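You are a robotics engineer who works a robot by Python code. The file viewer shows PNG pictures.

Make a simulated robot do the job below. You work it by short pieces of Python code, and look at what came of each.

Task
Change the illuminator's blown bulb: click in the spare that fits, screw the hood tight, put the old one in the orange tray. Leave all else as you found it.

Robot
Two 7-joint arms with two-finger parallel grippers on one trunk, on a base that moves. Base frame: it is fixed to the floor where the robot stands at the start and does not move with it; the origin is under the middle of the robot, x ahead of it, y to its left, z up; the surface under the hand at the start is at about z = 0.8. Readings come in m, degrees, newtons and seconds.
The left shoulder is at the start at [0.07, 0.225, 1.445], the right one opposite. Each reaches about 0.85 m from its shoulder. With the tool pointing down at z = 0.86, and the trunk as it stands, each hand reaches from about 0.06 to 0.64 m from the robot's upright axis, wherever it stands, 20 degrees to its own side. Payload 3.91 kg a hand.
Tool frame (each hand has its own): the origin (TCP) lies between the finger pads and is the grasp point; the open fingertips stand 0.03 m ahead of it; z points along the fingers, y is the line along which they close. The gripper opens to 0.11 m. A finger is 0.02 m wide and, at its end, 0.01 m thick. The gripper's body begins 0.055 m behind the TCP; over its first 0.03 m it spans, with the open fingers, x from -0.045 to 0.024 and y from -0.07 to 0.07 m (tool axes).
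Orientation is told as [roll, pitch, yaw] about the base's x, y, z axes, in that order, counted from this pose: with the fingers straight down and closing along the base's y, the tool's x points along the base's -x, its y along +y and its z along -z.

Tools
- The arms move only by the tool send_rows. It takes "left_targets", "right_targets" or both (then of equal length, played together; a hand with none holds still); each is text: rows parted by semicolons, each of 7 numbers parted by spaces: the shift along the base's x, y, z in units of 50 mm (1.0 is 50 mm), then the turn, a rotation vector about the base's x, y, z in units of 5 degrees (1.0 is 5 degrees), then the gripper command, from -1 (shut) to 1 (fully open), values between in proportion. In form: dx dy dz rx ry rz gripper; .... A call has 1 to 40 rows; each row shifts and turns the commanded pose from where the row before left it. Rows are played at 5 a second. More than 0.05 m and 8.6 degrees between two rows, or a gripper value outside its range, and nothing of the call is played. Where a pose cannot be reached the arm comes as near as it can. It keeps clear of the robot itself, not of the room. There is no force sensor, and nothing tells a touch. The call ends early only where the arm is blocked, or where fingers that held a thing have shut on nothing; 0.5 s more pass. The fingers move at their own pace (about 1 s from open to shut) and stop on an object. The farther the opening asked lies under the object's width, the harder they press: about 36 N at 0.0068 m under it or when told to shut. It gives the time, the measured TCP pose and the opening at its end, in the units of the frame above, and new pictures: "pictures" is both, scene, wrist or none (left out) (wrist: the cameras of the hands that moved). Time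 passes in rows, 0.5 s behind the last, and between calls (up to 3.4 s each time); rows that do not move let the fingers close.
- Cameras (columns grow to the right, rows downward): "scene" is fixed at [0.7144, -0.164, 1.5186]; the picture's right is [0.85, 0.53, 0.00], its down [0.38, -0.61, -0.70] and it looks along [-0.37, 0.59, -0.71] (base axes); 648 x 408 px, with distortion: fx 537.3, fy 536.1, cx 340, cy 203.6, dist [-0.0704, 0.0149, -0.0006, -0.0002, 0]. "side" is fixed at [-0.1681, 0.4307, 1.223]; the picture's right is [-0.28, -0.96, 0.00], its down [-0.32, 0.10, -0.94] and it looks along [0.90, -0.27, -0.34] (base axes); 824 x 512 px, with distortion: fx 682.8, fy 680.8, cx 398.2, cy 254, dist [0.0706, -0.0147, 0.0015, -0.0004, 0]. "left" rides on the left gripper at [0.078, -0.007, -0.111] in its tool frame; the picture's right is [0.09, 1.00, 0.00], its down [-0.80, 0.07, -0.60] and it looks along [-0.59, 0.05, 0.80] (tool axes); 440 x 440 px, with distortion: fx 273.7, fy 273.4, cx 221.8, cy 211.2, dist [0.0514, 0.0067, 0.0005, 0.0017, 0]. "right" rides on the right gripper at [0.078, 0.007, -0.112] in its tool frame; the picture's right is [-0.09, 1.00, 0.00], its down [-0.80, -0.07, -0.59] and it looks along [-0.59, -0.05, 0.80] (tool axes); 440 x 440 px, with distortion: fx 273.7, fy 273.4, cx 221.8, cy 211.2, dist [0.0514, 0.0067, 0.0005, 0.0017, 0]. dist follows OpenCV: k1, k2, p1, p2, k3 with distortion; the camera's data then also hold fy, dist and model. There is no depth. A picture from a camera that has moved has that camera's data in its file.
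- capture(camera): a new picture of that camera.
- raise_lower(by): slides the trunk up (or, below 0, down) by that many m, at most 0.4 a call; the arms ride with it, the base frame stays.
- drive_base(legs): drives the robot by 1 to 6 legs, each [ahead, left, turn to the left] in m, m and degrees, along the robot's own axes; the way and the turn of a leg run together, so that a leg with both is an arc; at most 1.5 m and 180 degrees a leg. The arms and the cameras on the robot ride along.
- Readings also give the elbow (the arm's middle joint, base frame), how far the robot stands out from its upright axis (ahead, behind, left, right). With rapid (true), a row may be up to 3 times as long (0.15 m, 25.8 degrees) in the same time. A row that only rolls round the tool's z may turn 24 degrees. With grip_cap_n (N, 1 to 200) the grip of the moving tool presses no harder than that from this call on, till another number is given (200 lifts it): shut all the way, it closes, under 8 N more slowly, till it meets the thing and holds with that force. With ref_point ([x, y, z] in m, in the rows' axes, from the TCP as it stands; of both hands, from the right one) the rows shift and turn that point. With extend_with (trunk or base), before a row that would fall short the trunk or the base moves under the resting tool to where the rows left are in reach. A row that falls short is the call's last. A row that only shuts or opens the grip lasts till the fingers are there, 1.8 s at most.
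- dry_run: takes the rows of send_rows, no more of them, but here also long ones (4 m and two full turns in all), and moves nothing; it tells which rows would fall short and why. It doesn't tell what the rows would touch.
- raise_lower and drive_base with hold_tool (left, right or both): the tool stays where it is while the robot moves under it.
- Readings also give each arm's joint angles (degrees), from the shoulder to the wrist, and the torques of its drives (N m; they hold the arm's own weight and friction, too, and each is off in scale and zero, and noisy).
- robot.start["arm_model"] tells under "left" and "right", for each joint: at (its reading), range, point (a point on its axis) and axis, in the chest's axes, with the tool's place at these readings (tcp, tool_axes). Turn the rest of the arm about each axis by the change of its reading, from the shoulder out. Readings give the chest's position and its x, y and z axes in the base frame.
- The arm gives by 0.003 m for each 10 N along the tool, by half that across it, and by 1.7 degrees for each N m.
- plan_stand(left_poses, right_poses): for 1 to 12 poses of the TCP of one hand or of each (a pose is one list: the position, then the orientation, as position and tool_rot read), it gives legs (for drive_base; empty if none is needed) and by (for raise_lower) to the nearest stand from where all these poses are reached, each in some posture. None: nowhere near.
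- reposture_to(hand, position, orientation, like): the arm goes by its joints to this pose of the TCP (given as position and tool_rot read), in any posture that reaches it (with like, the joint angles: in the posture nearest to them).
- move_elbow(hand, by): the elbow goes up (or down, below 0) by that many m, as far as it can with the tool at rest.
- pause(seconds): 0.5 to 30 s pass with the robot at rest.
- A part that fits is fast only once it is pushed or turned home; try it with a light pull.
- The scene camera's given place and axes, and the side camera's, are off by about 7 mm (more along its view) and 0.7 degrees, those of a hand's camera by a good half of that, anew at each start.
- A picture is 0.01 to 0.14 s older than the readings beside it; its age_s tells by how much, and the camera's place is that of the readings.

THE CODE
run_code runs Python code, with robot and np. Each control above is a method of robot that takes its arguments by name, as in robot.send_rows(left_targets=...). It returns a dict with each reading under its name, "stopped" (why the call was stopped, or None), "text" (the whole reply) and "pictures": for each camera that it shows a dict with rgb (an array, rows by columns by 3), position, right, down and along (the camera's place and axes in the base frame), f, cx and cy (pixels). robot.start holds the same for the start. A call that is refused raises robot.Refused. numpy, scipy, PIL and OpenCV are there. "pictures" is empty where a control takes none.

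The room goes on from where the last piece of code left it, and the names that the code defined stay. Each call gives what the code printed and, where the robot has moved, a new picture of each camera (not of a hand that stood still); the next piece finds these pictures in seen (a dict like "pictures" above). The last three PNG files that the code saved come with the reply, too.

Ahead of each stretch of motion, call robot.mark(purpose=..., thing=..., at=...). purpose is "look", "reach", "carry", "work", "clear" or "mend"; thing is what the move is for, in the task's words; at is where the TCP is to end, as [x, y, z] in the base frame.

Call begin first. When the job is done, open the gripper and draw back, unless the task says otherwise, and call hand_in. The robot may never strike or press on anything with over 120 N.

Request:
begin()

```text
The code runs in /workdir/runs/start0.
t: 0.0
left_position: [0.3134, 0.457, 1.0196]
left_tool_rot: [-0.1, 0.1, 0.1]
left_finger_gap: 0.1102
left_joint angles: [-37.7, 78.3, 13.8, 106.2, -68.8, -15.6, 98.0]
left_joint torques: [5.77, 11.18, 7.21, 2.06, -0.13, 0.11, -0.04]
left_elbow: [0.0497, 0.5187, 1.3914]
right_position: [0.4431, 0.0094, 1.0674]
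right_tool_rot: [-0.2, 0.0, 0.0]
right_finger_gap: 0.11
right_joint angles: [11.7, -7.3, -31.3, 95.5, -0.1, -109.1, 32.1]
right_joint torques: [9.19, -6.29, 0.4, 8.81, 0.02, 0.05, -0.06]
right_elbow: [0.1466, -0.1763, 1.1597]
trunk travel left (down, up): [-0.94, 0.0]
robot x, y, heading: [0.0011, -0.0003, 0.0]
stands out: [0.495, 0.265, 0.589, 0.283]
chest position: [0.003, 0.0015, 1.4447]
chest axes: [[1.0, 0.0, -0.0027], [0.0, 1.0, -0.0023], [0.0027, 0.0023, 1.0]]
at 0 s; pictures: scene, right, left, side
```

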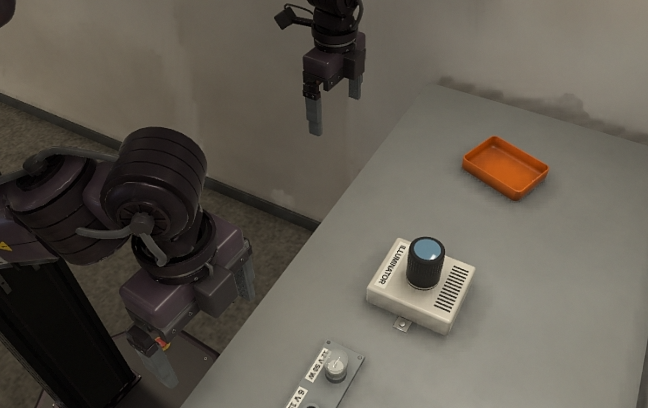

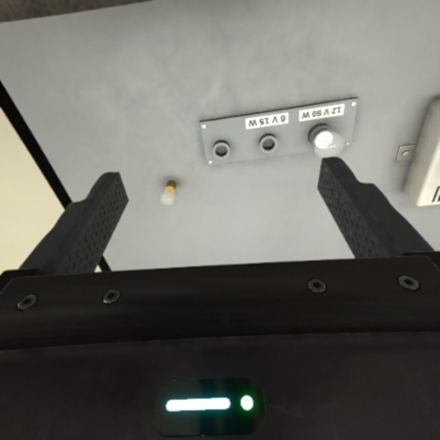

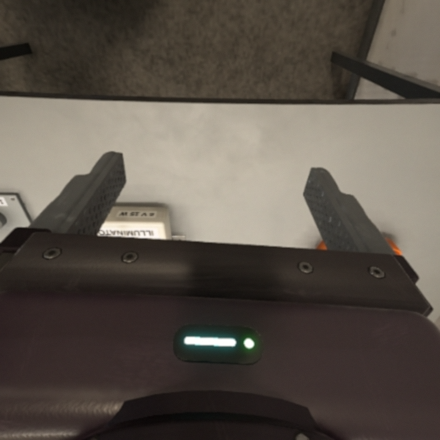

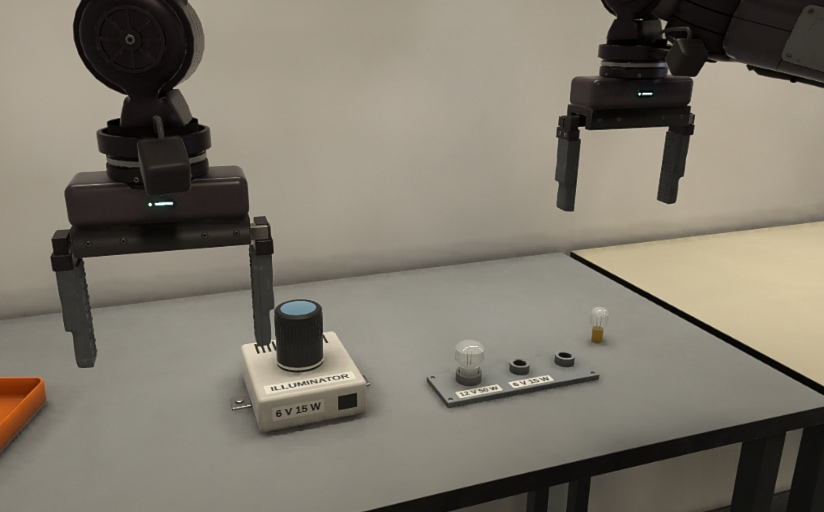

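```python
from PIL import Image
import cv2
S=robot.start
print(S.keys())
for k,p in S['pictures'].items():
    print(k,{a:b for a,b in p.items() if a!='rgb'})
print(S['arm_model'])
def crop(p,box,s,name):
    im=Image.fromarray(np.asarray(p['rgb'] if isinstance(p,dict) else p).astype(np.uint8)).crop(box)
    im=im.resize((im.width*s,im.height*s),Image.BICUBIC); im.save(name)
P=S['pictures']
crop(P['side'],(210,270,400,450),6,'a.png')
crop(P['side'],(410,290,630,420),6,'b.png')
crop(P['right'],(140,80,440,230),4,'c.png')
```

```text
dict_keys(['stopped', 'text', 't', 'left_position', 'left_tool_rot', 'left_finger_gap', 'left_joint angles', 'left_joint torques', 'left_elbow', 'right_position', 'right_tool_rot', 'right_finger_gap', 'right_joint angles', 'right_joint torques', 'right_elbow', 'trunk travel left (down, up)', 'robot x, y, heading', 'stands out', 'chest position', 'chest axes', 'pictures', 'arm_model'])
scene {'position': array([ 0.7144, -0.164 ,  1.5186]), 'right': array([0.85  , 0.5268, 0.    ]), 'down': array([ 0.3765, -0.6075, -0.6995]), 'along': array([-0.3685,  0.5945, -0.7147]), 'f': 537.3, 'cx': 340.0, 'cy': 203.6, 'fy': 536.1, 'dist': array([-0.0704,  0.0149, -0.0006, -0.0002,  0.    ]), 'model': 'radial', 'age_s': 0.024}
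right {'position': array([0.3659, 0.0166, 1.1785]), 'right': array([ 0.0879,  0.9961, -0.0019]), 'down': array([ 0.8018, -0.0696,  0.5935]), 'along': array([ 0.5911, -0.0537, -0.8048]), 'f': 273.7, 'cx': 221.8, 'cy': 211.2, 'fy': 273.4, 'dist': array([0.0514, 0.0067, 0.0005, 0.0017, 0.    ]), 'model': 'radial', 'age_s': 0.05}
left {'position': array([0.2354, 0.4502, 1.1304]), 'right': array([-0.0876,  0.9962, -0.0015]), 'down': array([0.8023, 0.0715, 0.5927]), 'along': array([ 0.5905,  0.0507, -0.8055]), 'f': 273.7, 'cx': 221.8, 'cy': 211.2, 'fy': 273.4, 'dist': array([0.0514, 0.0067, 0.0005, 0.0017, 0.    ]), 'model': 'radial', 'age_s': 0.044}
side {'position': array([-0.1681,  0.4307,  1.223 ]), 'right': array([-0.2821, -0.9594,  0.    ]), 'down': array([-0.3244,  0.0954, -0.9411]), 'along': array([ 0.9029, -0.2654, -0.3382]), 'f': 682.8, 'cx': 398.2, 'cy': 254.0, 'fy': 680.8, 'dist': array([ 0.0706, -0.0147,  0.0015, -0.0004,  0.    ]), 'model': 'radial', 'age_s': 0.048}
{'left': {'at': [-37.66, 78.3, 13.79, 106.17, -68.76, -15.63, 98.0], 'range': [[-66.0, 170.0], [-23.0, 147.0], [-147.0, 147.0], [2.0, 144.0], [-84.0, 84.0], [-115.0, 115.0], [-172.0, 172.0]], 'point': [[0.0661, 0.1516, 0.0007], [0.0661, 0.2216, 0.0009], [0.055, 0.3098, -0.0134], [0.0473, 0.5165, -0.0548], [0.3096, 0.4713, -0.1586], [0.3071, 0.4516, -0.2309], [0.3074, 0.4518, -0.2859]], 'axis': [[0.0, -1.0, -0.0023], [0.7933, 0.0014, -0.6088], [0.1234, -0.9796, 0.1586], [-0.3898, -0.1948, -0.9], [-0.1356, -0.9546, 0.2653], [-0.9902, 0.1396, -0.0038], [-0.0044, -0.0037, 1.0]], 'slides': [False, False, False, False, False, False, False], 'tcp': [0.308, 0.4523, -0.4209], 'tool_axes': [[-1.0, 0.0004, -0.0044], [0.0003, 1.0, 0.0037], [0.0044, 0.0037, -1.0]]}, 'right': {'at': [11.69, -7.26, -31.29, 95.52, -0.09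, -109.13, 32.12], 'range': [[-66.0, 170.0], [-23.0, 147.0], [-147.0, 147.0], [2.0, 144.0], [-84.0, 84.0], [-115.0, 115.0], [-172.0, 172.0]], 'point': [[0.0661, -0.1584, 0.0], [0.0661, -0.2284, -0.0002], [0.0844, -0.2168, -0.0875], [0.1436, -0.1795, -0.2865], [0.3771, -0.0334, -0.2104], [0.437, 0.0042, -0.1855], [0.4373, 0.0044, -0.2405]], 'axis': [[0.0, -1.0, -0.0023], [-0.9787, 0.0005, -0.2052], [0.2035, 0.1287, -0.9706], [0.5306, -0.8476, -0.0012], [0.2818, 0.1777, -0.9429], [0.5318, -0.8469, -0.0007], [0.0045, 0.0036, -1.0]], 'slides': [False, False, False, False, False, False, False], 'tcp': [0.4379, 0.0048, -0.3755], 'tool_axes': [[-1.0, -0.0001, -0.0045], [-0.0001, 1.0, 0.0036], [0.0045, 0.0036, -1.0]]}}
at 0 s; pictures: a.png, b.png, c.png
```

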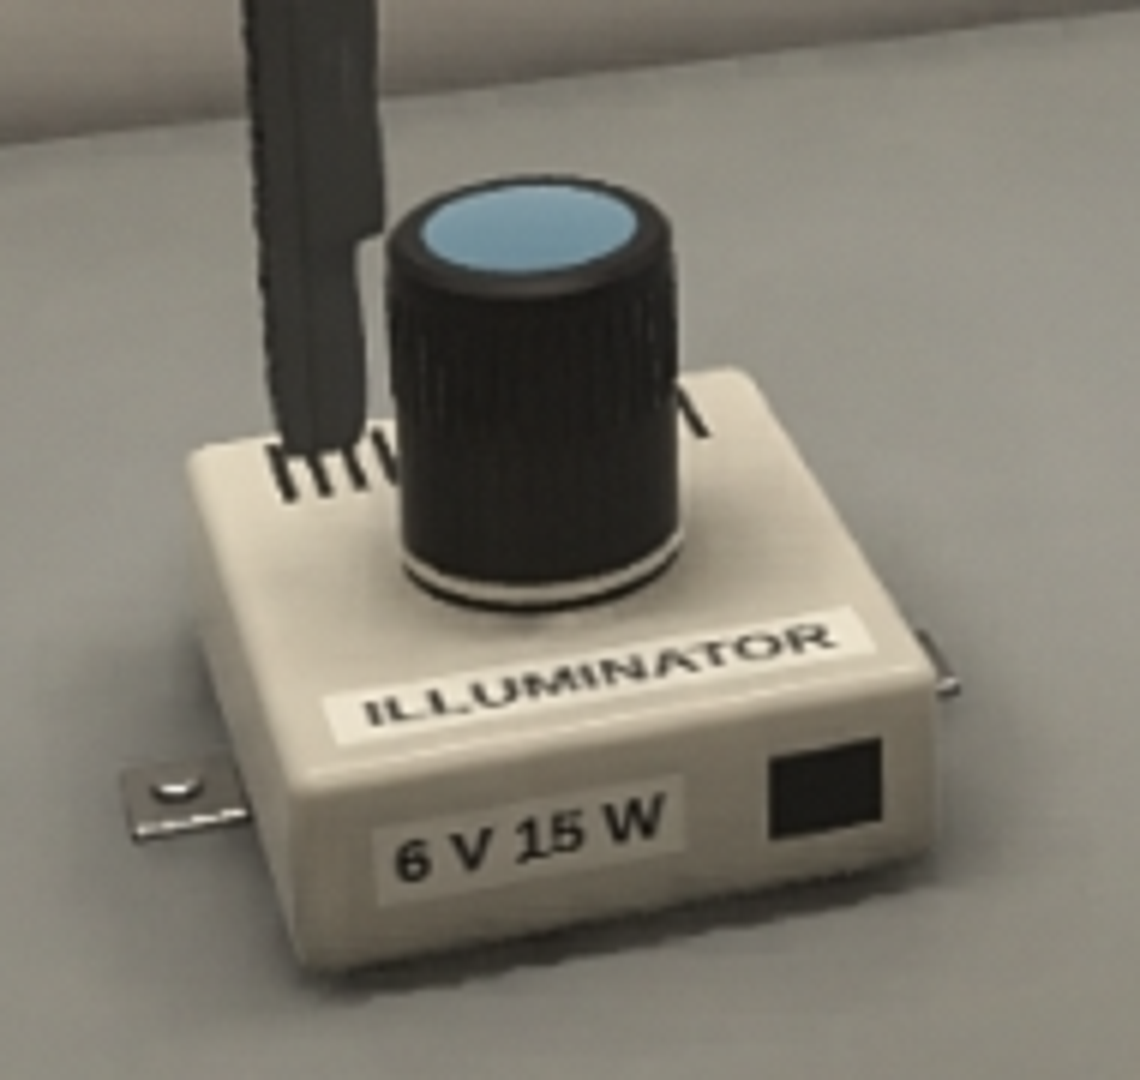

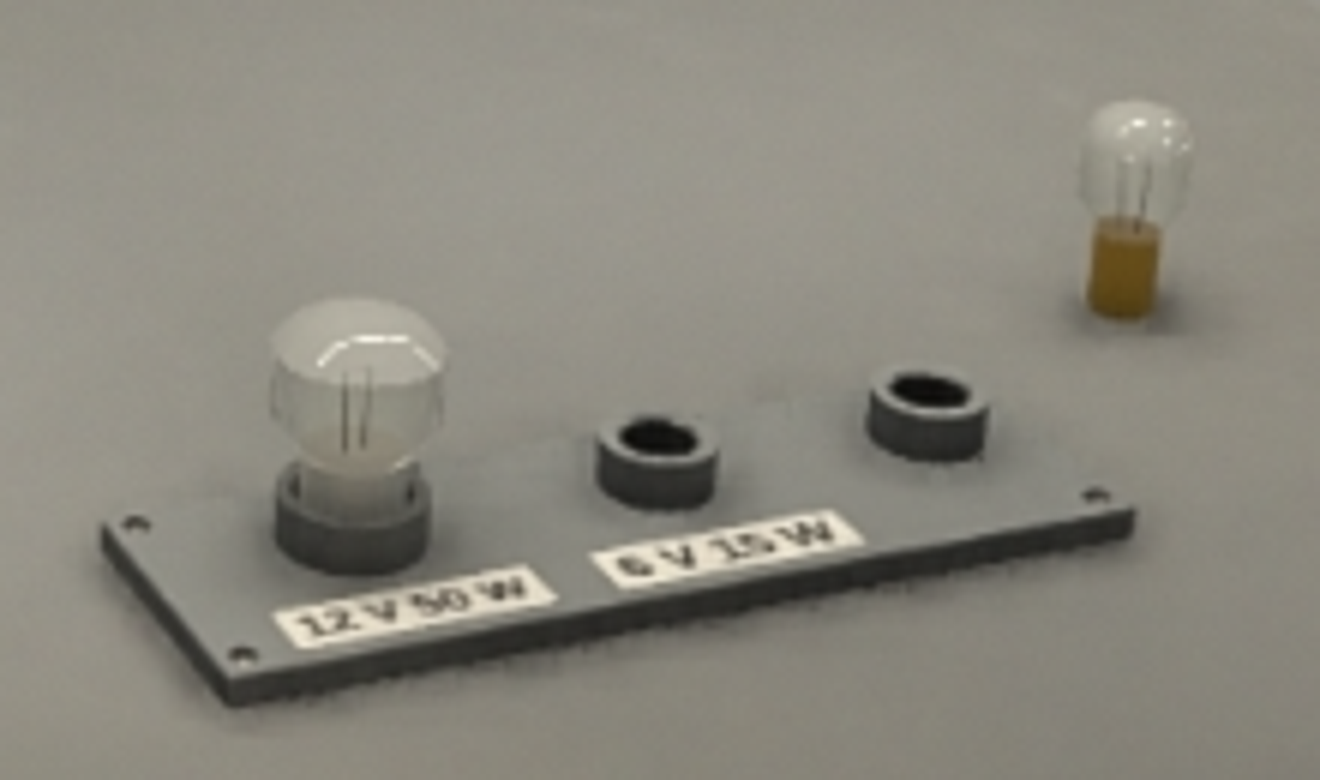

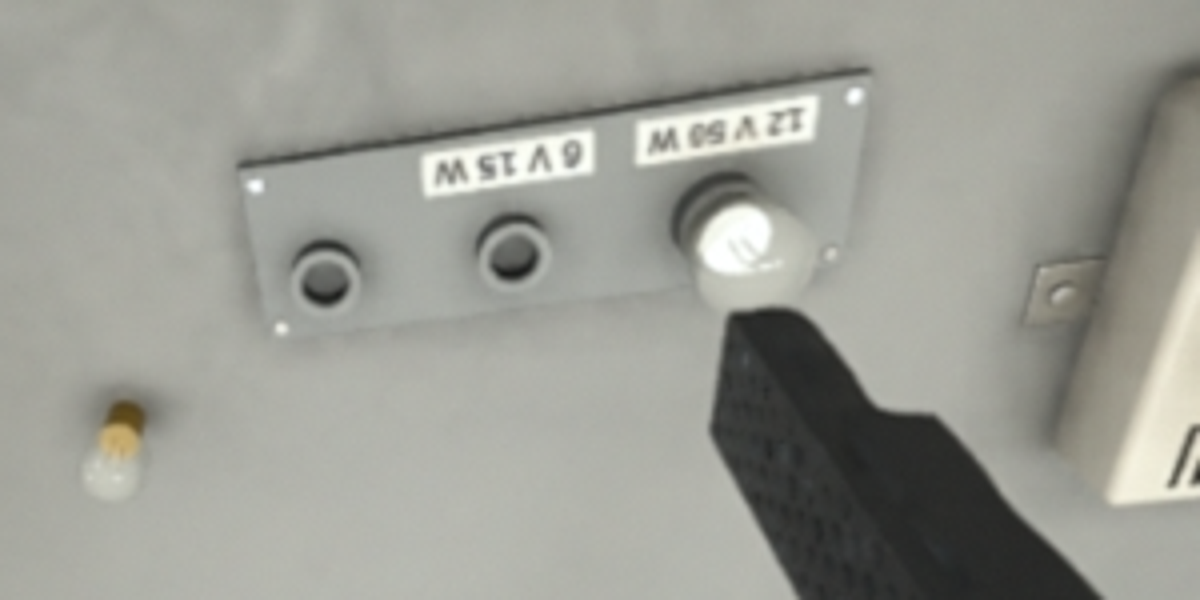

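```python
def avg(cam,n=8):
    ims=[]
    for i in range(n):
        r=robot.capture(camera=cam); p=r['pictures'][cam]; ims.append(p['rgb'].astype(float))
    q=dict(p); q['rgb']=np.mean(ims,0); return q
def K(p): return np.array([[p['f'],0,p['cx']],[0,p['fy'],p['cy']],[0,0,1.]])
def Rm(p): return np.array([p['right'],p['down'],p['along']])
def ray(p,uv):
    x=cv2.undistortPoints(np.array([[uv]],float),K(p),np.array(p['dist']))[0,0]
    d=Rm(p).T@np.array([x[0],x[1],1]); return np.array(p['position']),d/np.linalg.norm(d)
def onz(p,uv,z):
    o,d=ray(p,uv); return o+d*(z-o[2])/d[2]
def proj(p,X):
    X=np.atleast_2d(np.array(X,float)); c=(X-p['position'])@Rm(p).T
    return cv2.projectPoints(c,np.zeros(3),np.zeros(3),K(p),np.array(p['dist']))[0][:,0]
def tri(*obs):
    A=np.zeros((3,3));b=np.zeros(3);R=[]
    for p,uv in obs:
        o,d=ray(p,uv);M=np.eye(3)-np.outer(d,d);A+=M;b+=M@o;R.append((o,M))
    X=np.linalg.solve(A,b);return X,[round(float(np.linalg.norm(M@(X-o))),4) for o,M in R]
A0={c:avg(c) for c in ['scene','side','right','left']}
crop(A0['scene'],(280,220,490,408),6,'a.png')
crop(A0['side'],(210,270,400,450),6,'b.png')
crop(A0['left'],(0,180,200,260),6,'c.png')
print(robot.capture(camera='side')['text'])
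```

```text
taken
at 0 s; pictures: a.png, b.png, c.png
```

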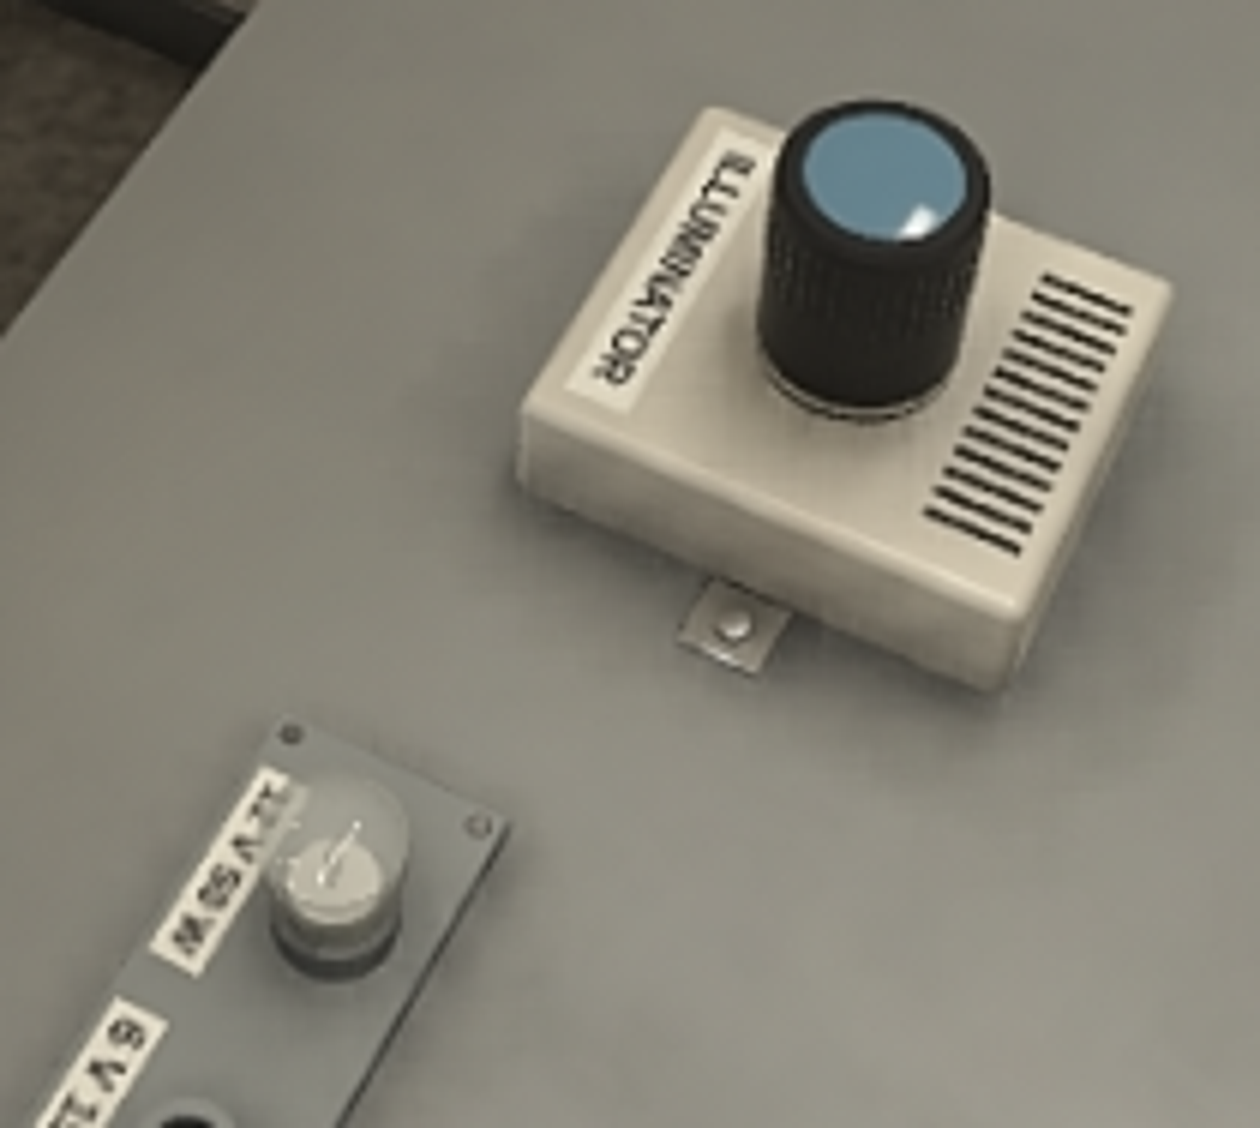

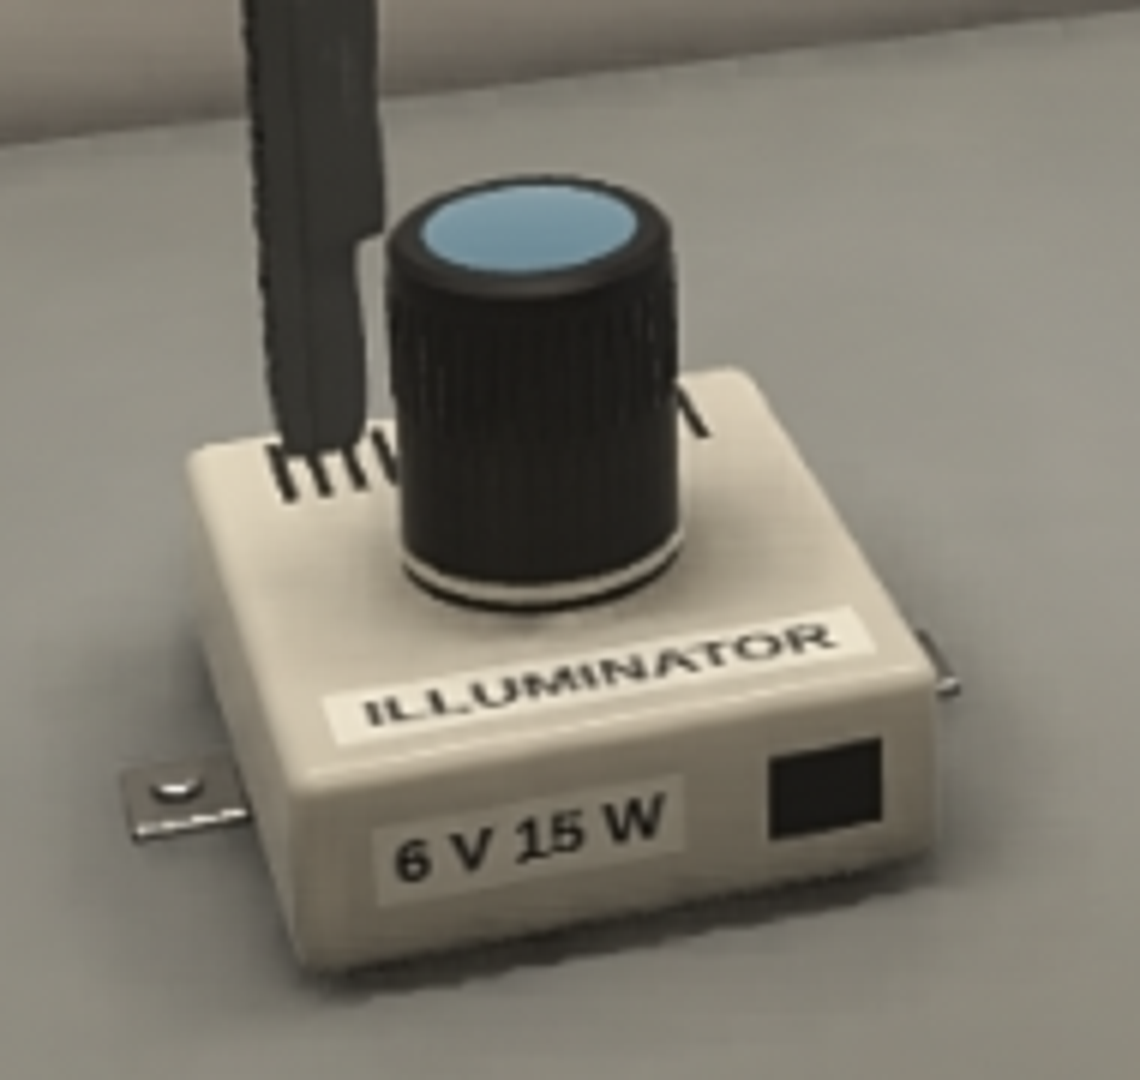

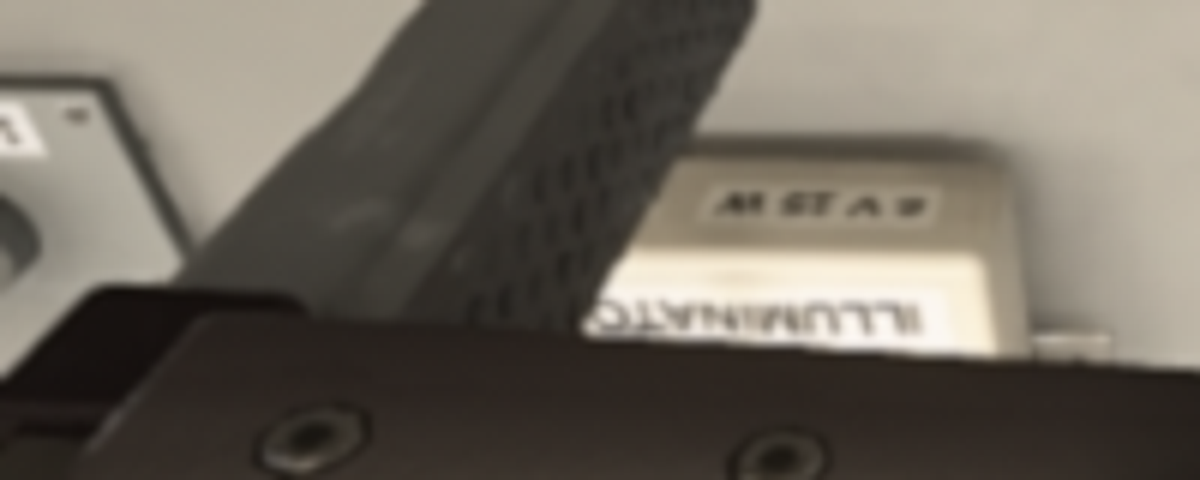

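```python
from scipy.spatial.transform import Rotation as Rot
from scipy.optimize import least_squares
def px(box,s,X,Y): return (box[0]+(X+.5)/s-.5, box[1]+(Y+.5)/s-.5)
VIEWS={'scene0':('scene',A0['scene']),'side0':('side',A0['side']),'right0':('right',A0['right']),'left0':('left',A0['left'])}
OBS=[]
def add(v,box,s,d):
    for k,(X,Y) in d.items(): OBS.append((v,k,px(box,s,X,Y)))
add('scene0',(280,220),6,dict(lens=(884,176),sNP=(290,734),sFP=(479,825),tabM=(734,626),lNM=(565,386),lFM=(628,414),lNP=(724,127),vNM=(150,947),vFM=(196,976),vNP=(264,766)))
add('side0',(210,270),6,dict(lens=(529,228),lNM=(874,651),lFM=(848,606),lNP=(338,745),fTP=(372,829),fBP=(379,908),fTM=(683,772),fBM=(686,848)))
add('side0',(410,290),6,dict(sNP=(243,655),sFP=(136,523),sNM=(1096,495),vNM=(556,598),vFM=(531,565),vNP=(295,648),vFP=(274,612),h2=(658,438),h3=(929,391),wNM=(864,541),wFM=(836,510),wNP=(619,589),wFP=(589,553),cap=(1127,229)))
add('right0',(140,80),4,dict(sNP=(855,95),sFP=(829,254),sNM=(255,186),tabM=(1062,294),vNM=(637,122),vFM=(637,166),vNP=(818,96),vFP=(813,141),h2=(513,256),h3=(325,281),wNM=(421,155),wFM=(425,197),wNP=(593,130),wFP=(594,173),cap=(119,439)))
add('left0',(0,180),6,dict(sNP=(77,116),lNP=(949,292),fTP=(936,226),fBP=(941,187),fTM=(695,221),fBM=(714,182)))
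CAMS=['scene','side','right','left']
CAL={c:np.zeros(6) for c in CAMS}
def corr(cam,p,cal=None):
    e=(cal or CAL)[cam]; R=Rm(p); u,_,vt=np.linalg.svd(R); R=u@vt
    q=dict(p); q['position']=np.array(p['position'])+R.T@e[:3]
    R2=Rot.from_rotvec(e[3:]).as_matrix()@R
    q['right'],q['down'],q['along']=R2; return q
KNOWN={}
def bundle(verbose=True):
    global CAL,PTS
    names=sorted({k for v,k,u in OBS if sum(1 for o in OBS if o[1]==k)>1 or k in KNOWN})
    X0=[KNOWN[n][0] if n in KNOWN else tri(*[(VIEWS[v][1],u) for v,k,u in OBS if k==n])[0] for n in names]
    def f(x):
        cal={c:x[6*i:6*i+6] for i,c in enumerate(CAMS)}
        pts=dict(zip(names,x[24:].reshape(-1,3))); r=[]
        V={v:corr(c,p,cal) for v,(c,p) in VIEWS.items()}
        for v,k,u in OBS:
            if k in pts: r+=list((proj(V[v],pts[k])[0]-u)/0.4)
        for c in CAMS:
            s=1 if c in('scene','side') else .55
            r+=list(cal[c][:3]/(np.array([.004,.004,.007])*s))+list(cal[c][3:]/np.radians(.45*s))
        for k,(X,sg) in KNOWN.items(): r+=list((pts[k]-X)/sg)
        return np.array(r)
    s=least_squares(f,np.r_[np.zeros(24),np.ravel(X0)],loss='soft_l1',x_scale=0.01)
    CAL={c:s.x[6*i:6*i+6] for i,c in enumerate(CAMS)}; PTS=dict(zip(names,s.x[24:].reshape(-1,3)))
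    sd=np.sqrt(np.diag(np.linalg.inv(s.jac.T@s.jac)))[24:].reshape(-1,3)
    if verbose:
        print('cost',s.cost,len(s.fun))
        for c in CAMS: print(c,(CAL[c][:3]*1e3).round(1),np.degrees(CAL[c][3:]).round(2))
        for n,d in zip(names,sd): print(n,PTS[n].round(4),(d*1e3).round(1))
        for v,k,u in OBS:
            if k in PTS:
                e=proj(corr(*VIEWS[v]),PTS[k])[0]-u
                if np.linalg.norm(e)>.8: print('res',v,k,e.round(2))
bundle()
sc=corr(*VIEWS['scene0']);sd=corr(*VIEWS['side0']);rc=corr(*VIEWS['right0'])
for uv in [(496,136),(549,168),(518,193),(462,158)]: print(onz(sc,uv,.825))
crop(A0['scene'],(440,115,570,215),8,'a.png')
crop(A0['side'],(575,295,625,355),16,'b.png')
crop(A0['right'],(150,170,190,215),20,'c.png')
```

```text
cost 18.047637613841445 130
scene [-0.3 -1.  -7.4] [ 0.05  0.2  -0.06]
side [-0.8 -0.3  2.4] [-0.37 -0.28  0.41]
right [ 0.1 -2.   5.9] [-0.08 -0.13  0.88]
left [-0.2  0.9 -3.1] [ 0.07  0.01 -0.37]
cap [ 0.5855 -0.0844  0.8109] [5.1 3.8 6.2]
fBM [0.4828 0.32   0.8088] [4.1 2.2 5.1]
fBP [0.4802 0.3754 0.8081] [4.3 2.3 5.4]
fTM [0.4825 0.3203 0.8248] [4.1 2.1 5. ]
fTP [0.4796 0.3763 0.8246] [4.3 2.2 5.2]
h2 [0.5216 0.0656 0.8111] [3.8 2.4 5. ]
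h3 [5.261e-01 2.000e-04 8.108e-01] [4.  2.8 5.3]
lFM [0.5154 0.2819 0.8353] [3.8 2.  4.7]
lNM [0.4972 0.281  0.8355] [3.7 2.  4.6]
lNP [0.491  0.3807 0.8356] [3.9 2.1 4.8]
lens [0.555  0.3342 0.9034] [3.9 2.1 4.4]
sFP [0.5336 0.1761 0.8012] [3.7 2.1 4.9]
sNM [ 0.4947 -0.0217  0.7997] [3.8 3.  5.3]
sNP [0.4802 0.173  0.8014] [3.5 2.1 4.8]
tabM [0.5592 0.2636 0.7939] [4.  2.4 5.5]
vFM [0.4965 0.1061 0.8017] [3.6 2.3 4.8]
vFP [0.493  0.1622 0.8019] [3.6 2.2 4.8]
vNM [0.4829 0.106  0.8016] [3.5 2.3 4.8]
vNP [0.4797 0.1621 0.8011] [3.5 2.2 4.8]
wFM [0.5017 0.0354 0.8008] [3.8 2.7 5.2]
wFP [0.4978 0.0924 0.8016] [3.7 2.4 4.9]
wNM [0.4881 0.0354 0.8009] [3.7 2.6 5.1]
wNP [0.4843 0.0917 0.8006] [3.6 2.3 4.9]
[0.52636493 0.7504919  0.825     ]
[0.65135395 0.71026882 0.825     ]
[0.62183681 0.60945959 0.825     ]
[0.49308786 0.64696568 0.825     ]
at 0 s; pictures: a.png, b.png, c.png
```

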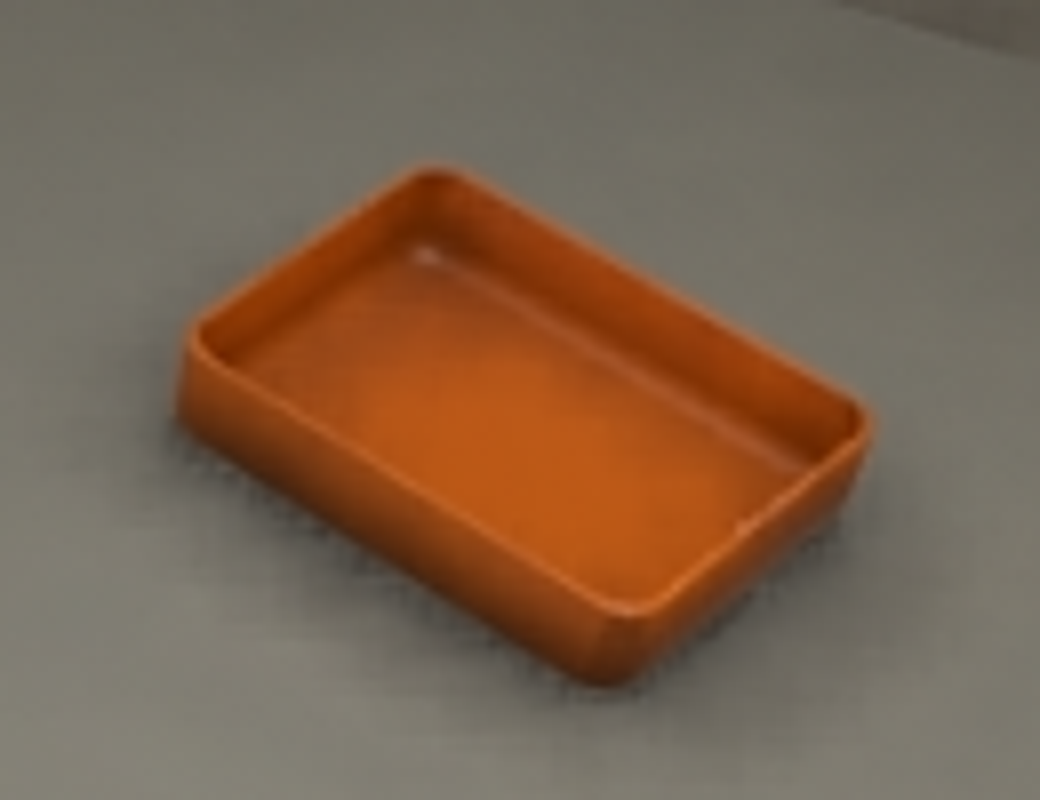

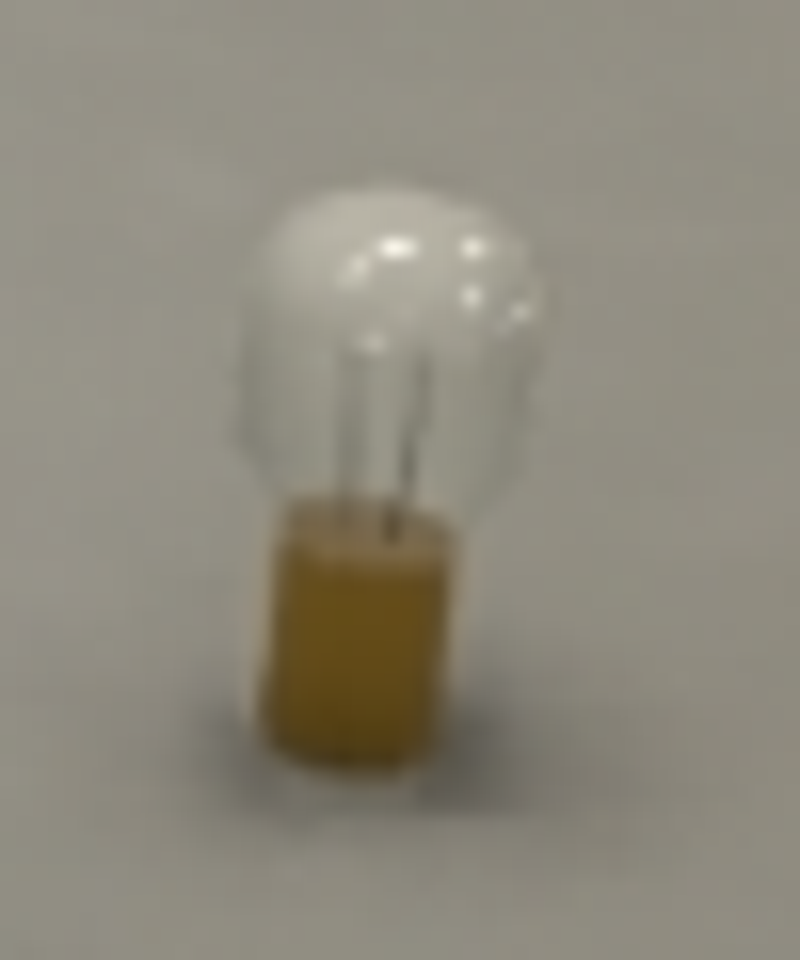

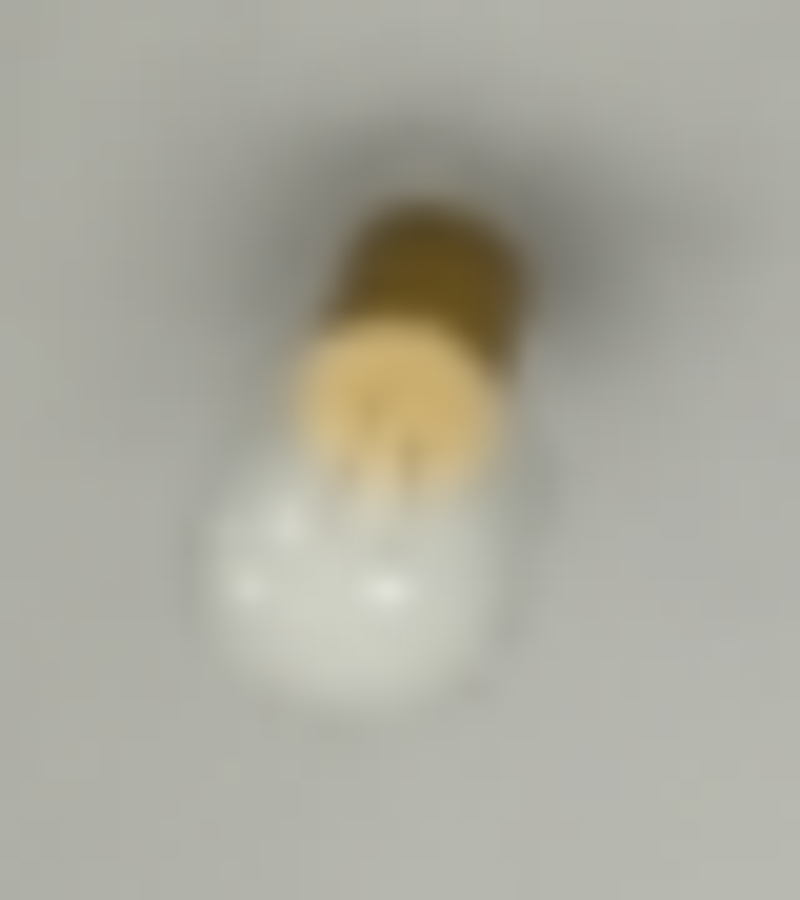

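```python
print('wall',[onz(sc,uv,0).round(3) for uv in [(0,103),(230,196),(312,231)]])
print('edge',[onz(sc,uv,.795).round(3) for uv in [(183,405),(320,226),(428,83),(640,150)]])
lc=corr(*VIEWS['left0'])
print('floor l',[onz(lc,uv,0).round(3) for uv in [(333,57),(372,5),(345,92),(28,48)]])
print('hood dia',np.linalg.norm(PTS['lens']-sd['position']),(672-387)/6/682.8*((PTS['lens']-sd['position'])@sd['along']),(991-774)/6/537.3*((PTS['lens']-sc['position'])@sc['along']))
H=[.555,.334,.895]
r=robot.plan_stand(left_poses=[[.555,.334,.88,0,0,0],[.555,.334,1.0,0,0,0],[.573,.68,.84,0,0,0]],
  right_poses=[H+[0,0,a] for a in(-90,0,90,180)]+[[.555,.334,1.02,0,0,0],[.585,-.084,.84,0,0,0]])
print(r['text'])
```

```text
wall [array([-1.911,  0.795,  0.   ]), array([-0.475,  0.897,  0.   ]), array([-0.088,  0.915,  0.   ])]
edge [array([ 0.36 , -0.017,  0.795]), array([0.337, 0.368, 0.795]), array([0.303, 0.9  , 0.795]), array([0.802, 0.912, 0.795])]
floor l [array([ 0.352,  0.86 , -0.   ]), array([0.207, 0.933, 0.   ]), array([0.462, 0.945, 0.   ]), array([ 0.42 , -0.208,  0.   ])]
hood dia 0.7940219865737127 0.054488352121848466 0.05395822855910954
legs: [[0.3, 0.225, 0.0]]
by: 0.0
at 0 s; pictures: scene, side
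```

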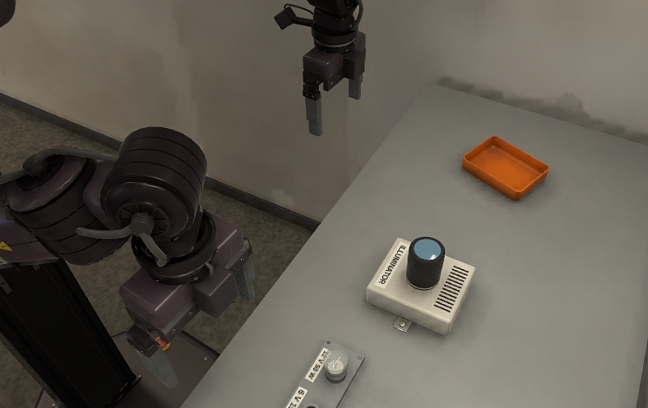

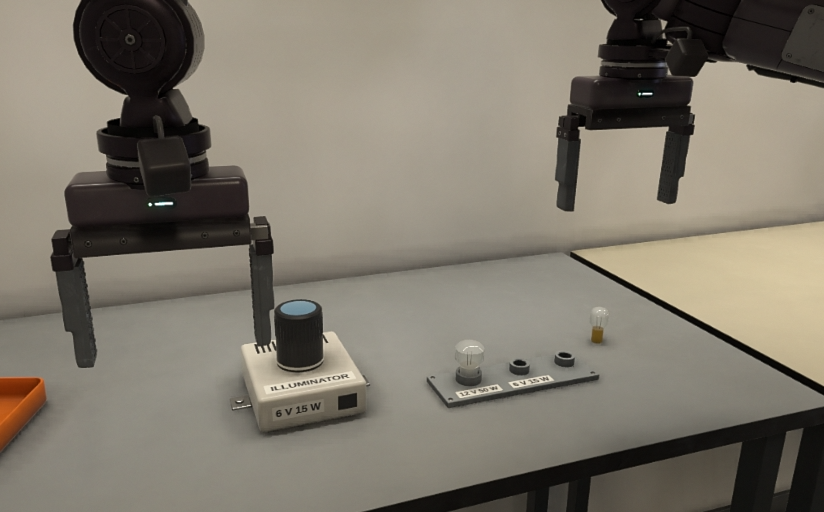

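```python
AM=S['arm_model']
def fk(h,q):
    m=AM[h]; R=np.eye(3); t=np.zeros(3); pts=[]
    for i in range(7):
        p=np.array(m['point'][i]); a=np.array(m['axis'][i]); a/=np.linalg.norm(a)
        pts.append(R@p+t)
        Ri=Rot.from_rotvec(a*np.radians(q[i]-m['at'][i])).as_matrix()
        t=t+R@(p-Ri@p); R=R@Ri
    return R@np.array(m['tcp'])+t, R@np.array(m['tool_axes']).T, np.array(pts)
R0=np.diag([-1.,1,-1])
def toolR(rpy): return Rot.from_euler('xyz',rpy,degrees=True).as_matrix()@R0
def ik(h,P,rpy,chest,q0=None,w=0.002):
    rg=np.array(AM[h]['range']); q0=np.array(AM[h]['at'] if q0 is None else q0); Rt=toolR(rpy)
    def f(q):
        p,R,_=fk(h,q)
        return np.r_[p+chest-P,0.3*Rot.from_matrix(R@Rt.T).as_rotvec(),w*((q-rg.mean(1))/(np.ptp(rg,axis=1)/2))[:6]**3]
    s=least_squares(f,np.clip(q0,rg[:,0]+1,rg[:,1]-1),bounds=(rg[:,0],rg[:,1]),x_scale=50)
    return s.x,np.linalg.norm(s.fun[:6]),fk(h,s.x)[2][3]+chest
for ch in [(0.12,0.22,1.445),(0.12,.22,1.33),(0.18,.22,1.445),(0.16,.25,1.38)]:
    print(ch)
    for h,Pp in [('right',(.555,.334,.885)),('right',(.555,.334,1.0)),('right',(.585,-.084,.84)),('left',(.555,.334,.885)),('left',(.573,.68,.84))]:
        q,e,el=ik(h,np.array(Pp),[0,0,0],np.array(ch)); print('  ',h,Pp,q.round(),round(e,4),el.round(2))
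```

```text
(0.12, 0.22, 1.445)
   right (0.555, 0.334, 0.885) [ 32. -16. -47.  39. -36. -68.  81.] 0.0 [0.35 0.09 1.21]
   right (0.555, 0.334, 1.0) [ 18. -16. -40.  70.  -2. -95.  44.] 0.0 [0.29 0.09 1.18]
   right (0.585, -0.084, 0.84) [ 14.  19.  -6.  58. -46. -63.  45.] 0.0 [ 0.27 -0.1   1.17]
   left (0.555, 0.334, 0.885) [ 54.  25. -94.  71. -60. -24. 131.] 0.0 [0.41 0.55 1.28]
   left (0.573, 0.68, 0.84) [ 45.  42. -80.  36. -51.  -1.  80.] 0.0 [0.36 0.63 1.28]
(0.12, 0.22, 1.33)
   right (0.555, 0.334, 0.885) [ 18. -16. -40.  70.  -2. -95.  44.] 0.0 [0.29 0.09 1.07]
   right (0.555, 0.334, 1.0) [  26.  -16.  -48.   82.   25. -113.   26.] 0.0 [0.32 0.09 1.08]
   right (0.585, -0.084, 0.84) [  6.   2.   4.  86.  29. -93. -34.] 0.0 [ 0.24 -0.02  1.03]
   left (0.555, 0.334, 0.885) [  80.   28. -112.   93.  -63.   -9.  154.] 0.0 [0.45 0.57 1.28]
   left (0.573, 0.68, 0.84) [ 60.  61. -91.  67. -59.  -3.  96.] 0.0 [0.33 0.69 1.25]
(0.18, 0.22, 1.445)
   right (0.555, 0.334, 0.885) [ 24. -10. -52.  54. -44. -72.  94.] 0.0 [0.38 0.06 1.18]
   right (0.555, 0.334, 1.0) [ 11. -11. -50.  81.  13. -98.  38.] 0.0 [0.32 0.07 1.16]
   right (0.585, -0.084, 0.84) [  1.  18.  -1.  72. -48. -65.  46.] 0.0 [ 0.27 -0.1   1.16]
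   left (0.555, 0.334, 0.885) [ 50.  30. -94.  84. -60. -30. 136.] 0.0 [0.45 0.58 1.27]
   left (0.573, 0.68, 0.84) [ 34.  55. -72.  57. -49.  -8.  84.] 0.0 [0.36 0.68 1.29]
(0.16, 0.25, 1.38)
   right (0.555, 0.334, 0.885) [ 11. -10. -40.  75. -18. -90.  59.] 0.0 [0.3  0.08 1.1 ]
   right (0.555, 0.334, 1.0) [  16.   -8.  -50.   90.   22. -109.   29.] 0.0 [0.32 0.08 1.1 ]
   right (0.585, -0.084, 0.84) [  2.   6.  20.  82. -46. -83.  26.] 0.0 [ 0.25 -0.02  1.08]
   left (0.555, 0.334, 0.885) [  69.   25. -108.   90.  -63.  -19.  154.] 0.0 [0.49 0.58 1.28]
   left (0.573, 0.68, 0.84) [ 46.  61. -82.  72. -54.  -9.  96.] 0.0 [0.35 0.73 1.27]
at 0 s; pictures: none, as the robot has not moved
```

```python
robot.mark(purpose='reach',thing='hood',at=[0.603,0.239,1.067])
r=robot.drive_base(legs=[[0.16,0.23,0]]); print(r['text']); ST=r
```

```text
t: 2.5
left_position: [0.4741, 0.6913, 1.0184]
left_tool_rot: [-0.2, 0.2, 0.1]
left_finger_gap: 0.1102
left_joint angles: [-37.3, 78.6, 13.3, 106.0, -68.6, -15.4, 98.0]
left_joint torques: [5.2, 10.78, 7.56, 2.5, -0.2, 0.07, 0.01]
left_elbow: [0.2104, 0.7523, 1.3888]
right_position: [0.6051, 0.2437, 1.0665]
right_tool_rot: [-0.3, 0.1, 0.0]
right_finger_gap: 0.11
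right_joint angles: [11.8, -7.3, -31.4, 95.4, -0.1, -109.2, 32.2]
right_joint torques: [8.49, -5.71, 1.08, 9.0, -0.04, -0.12, -0.09]
right_elbow: [0.3073, 0.0571, 1.1573]
trunk travel left (down, up): [-0.94, 0.0]
robot x, y, heading: [0.1589, 0.233, 0.0]
stands out: [0.496, 0.265, 0.59, 0.282]
chest position: [0.1641, 0.2376, 1.4449]
chest axes: [[1.0, 0.0001, -0.0036], [-0.0001, 1.0, -0.0034], [0.0036, 0.0034, 1.0]]
at 3 s; pictures: scene, right, left, side
```

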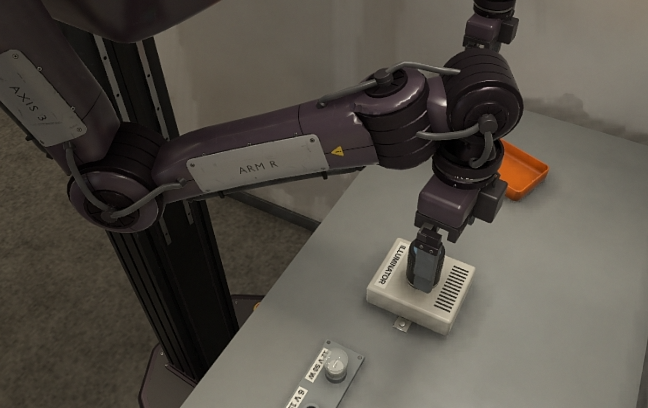

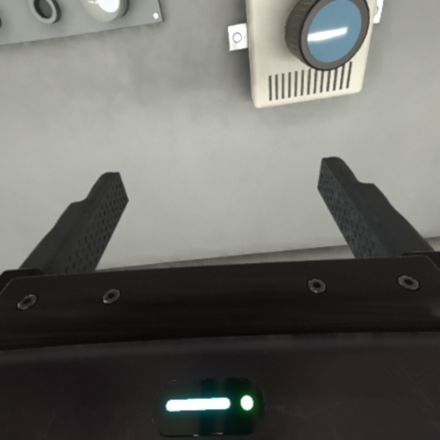

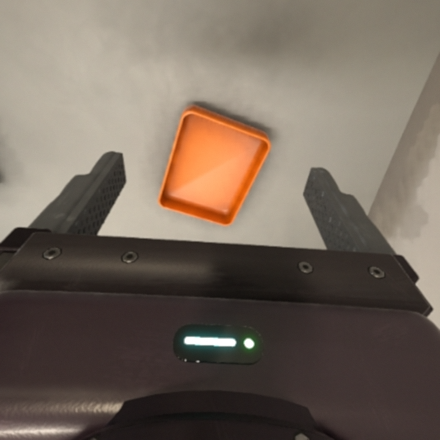

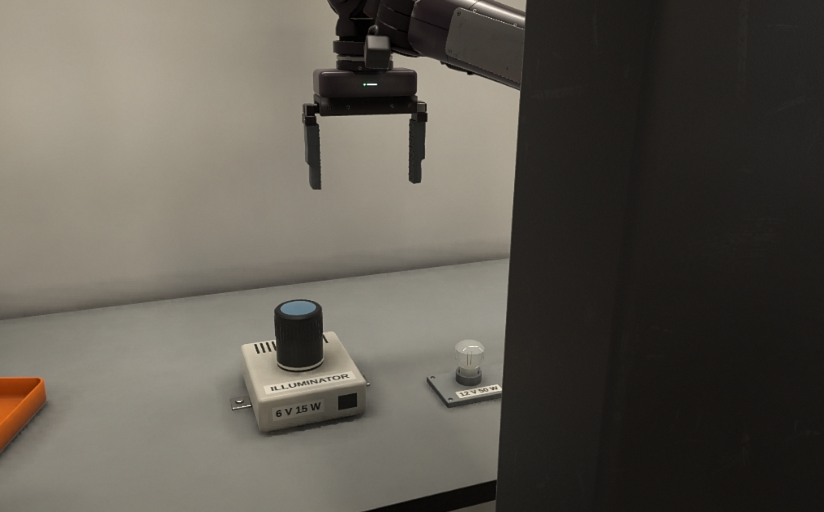

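```python
A1={c:avg(c,4) for c in CAMS}
for c in CAMS: VIEWS[c+'1']=(c,A1[c])
crop(A1['right'],(210,0,400,120),6,'a.png')
crop(A1['right'],(0,0,190,60),6,'b.png')
crop(A1['side'],(290,60,440,200),7,'c.png')
rc=corr(*VIEWS['right1'])
for k in ['lens','tabM','sFP','h2']: print(k,proj(rc,PTS[k]))
```

```text
lens [[328.83653917  37.58015199]]
tabM [[237.13469281  39.94889706]]
sFP [[156.20995701  18.77522067]]
h2 [[45.69222948 11.05700684]]
at 3 s; pictures: a.png, b.png, c.png
```

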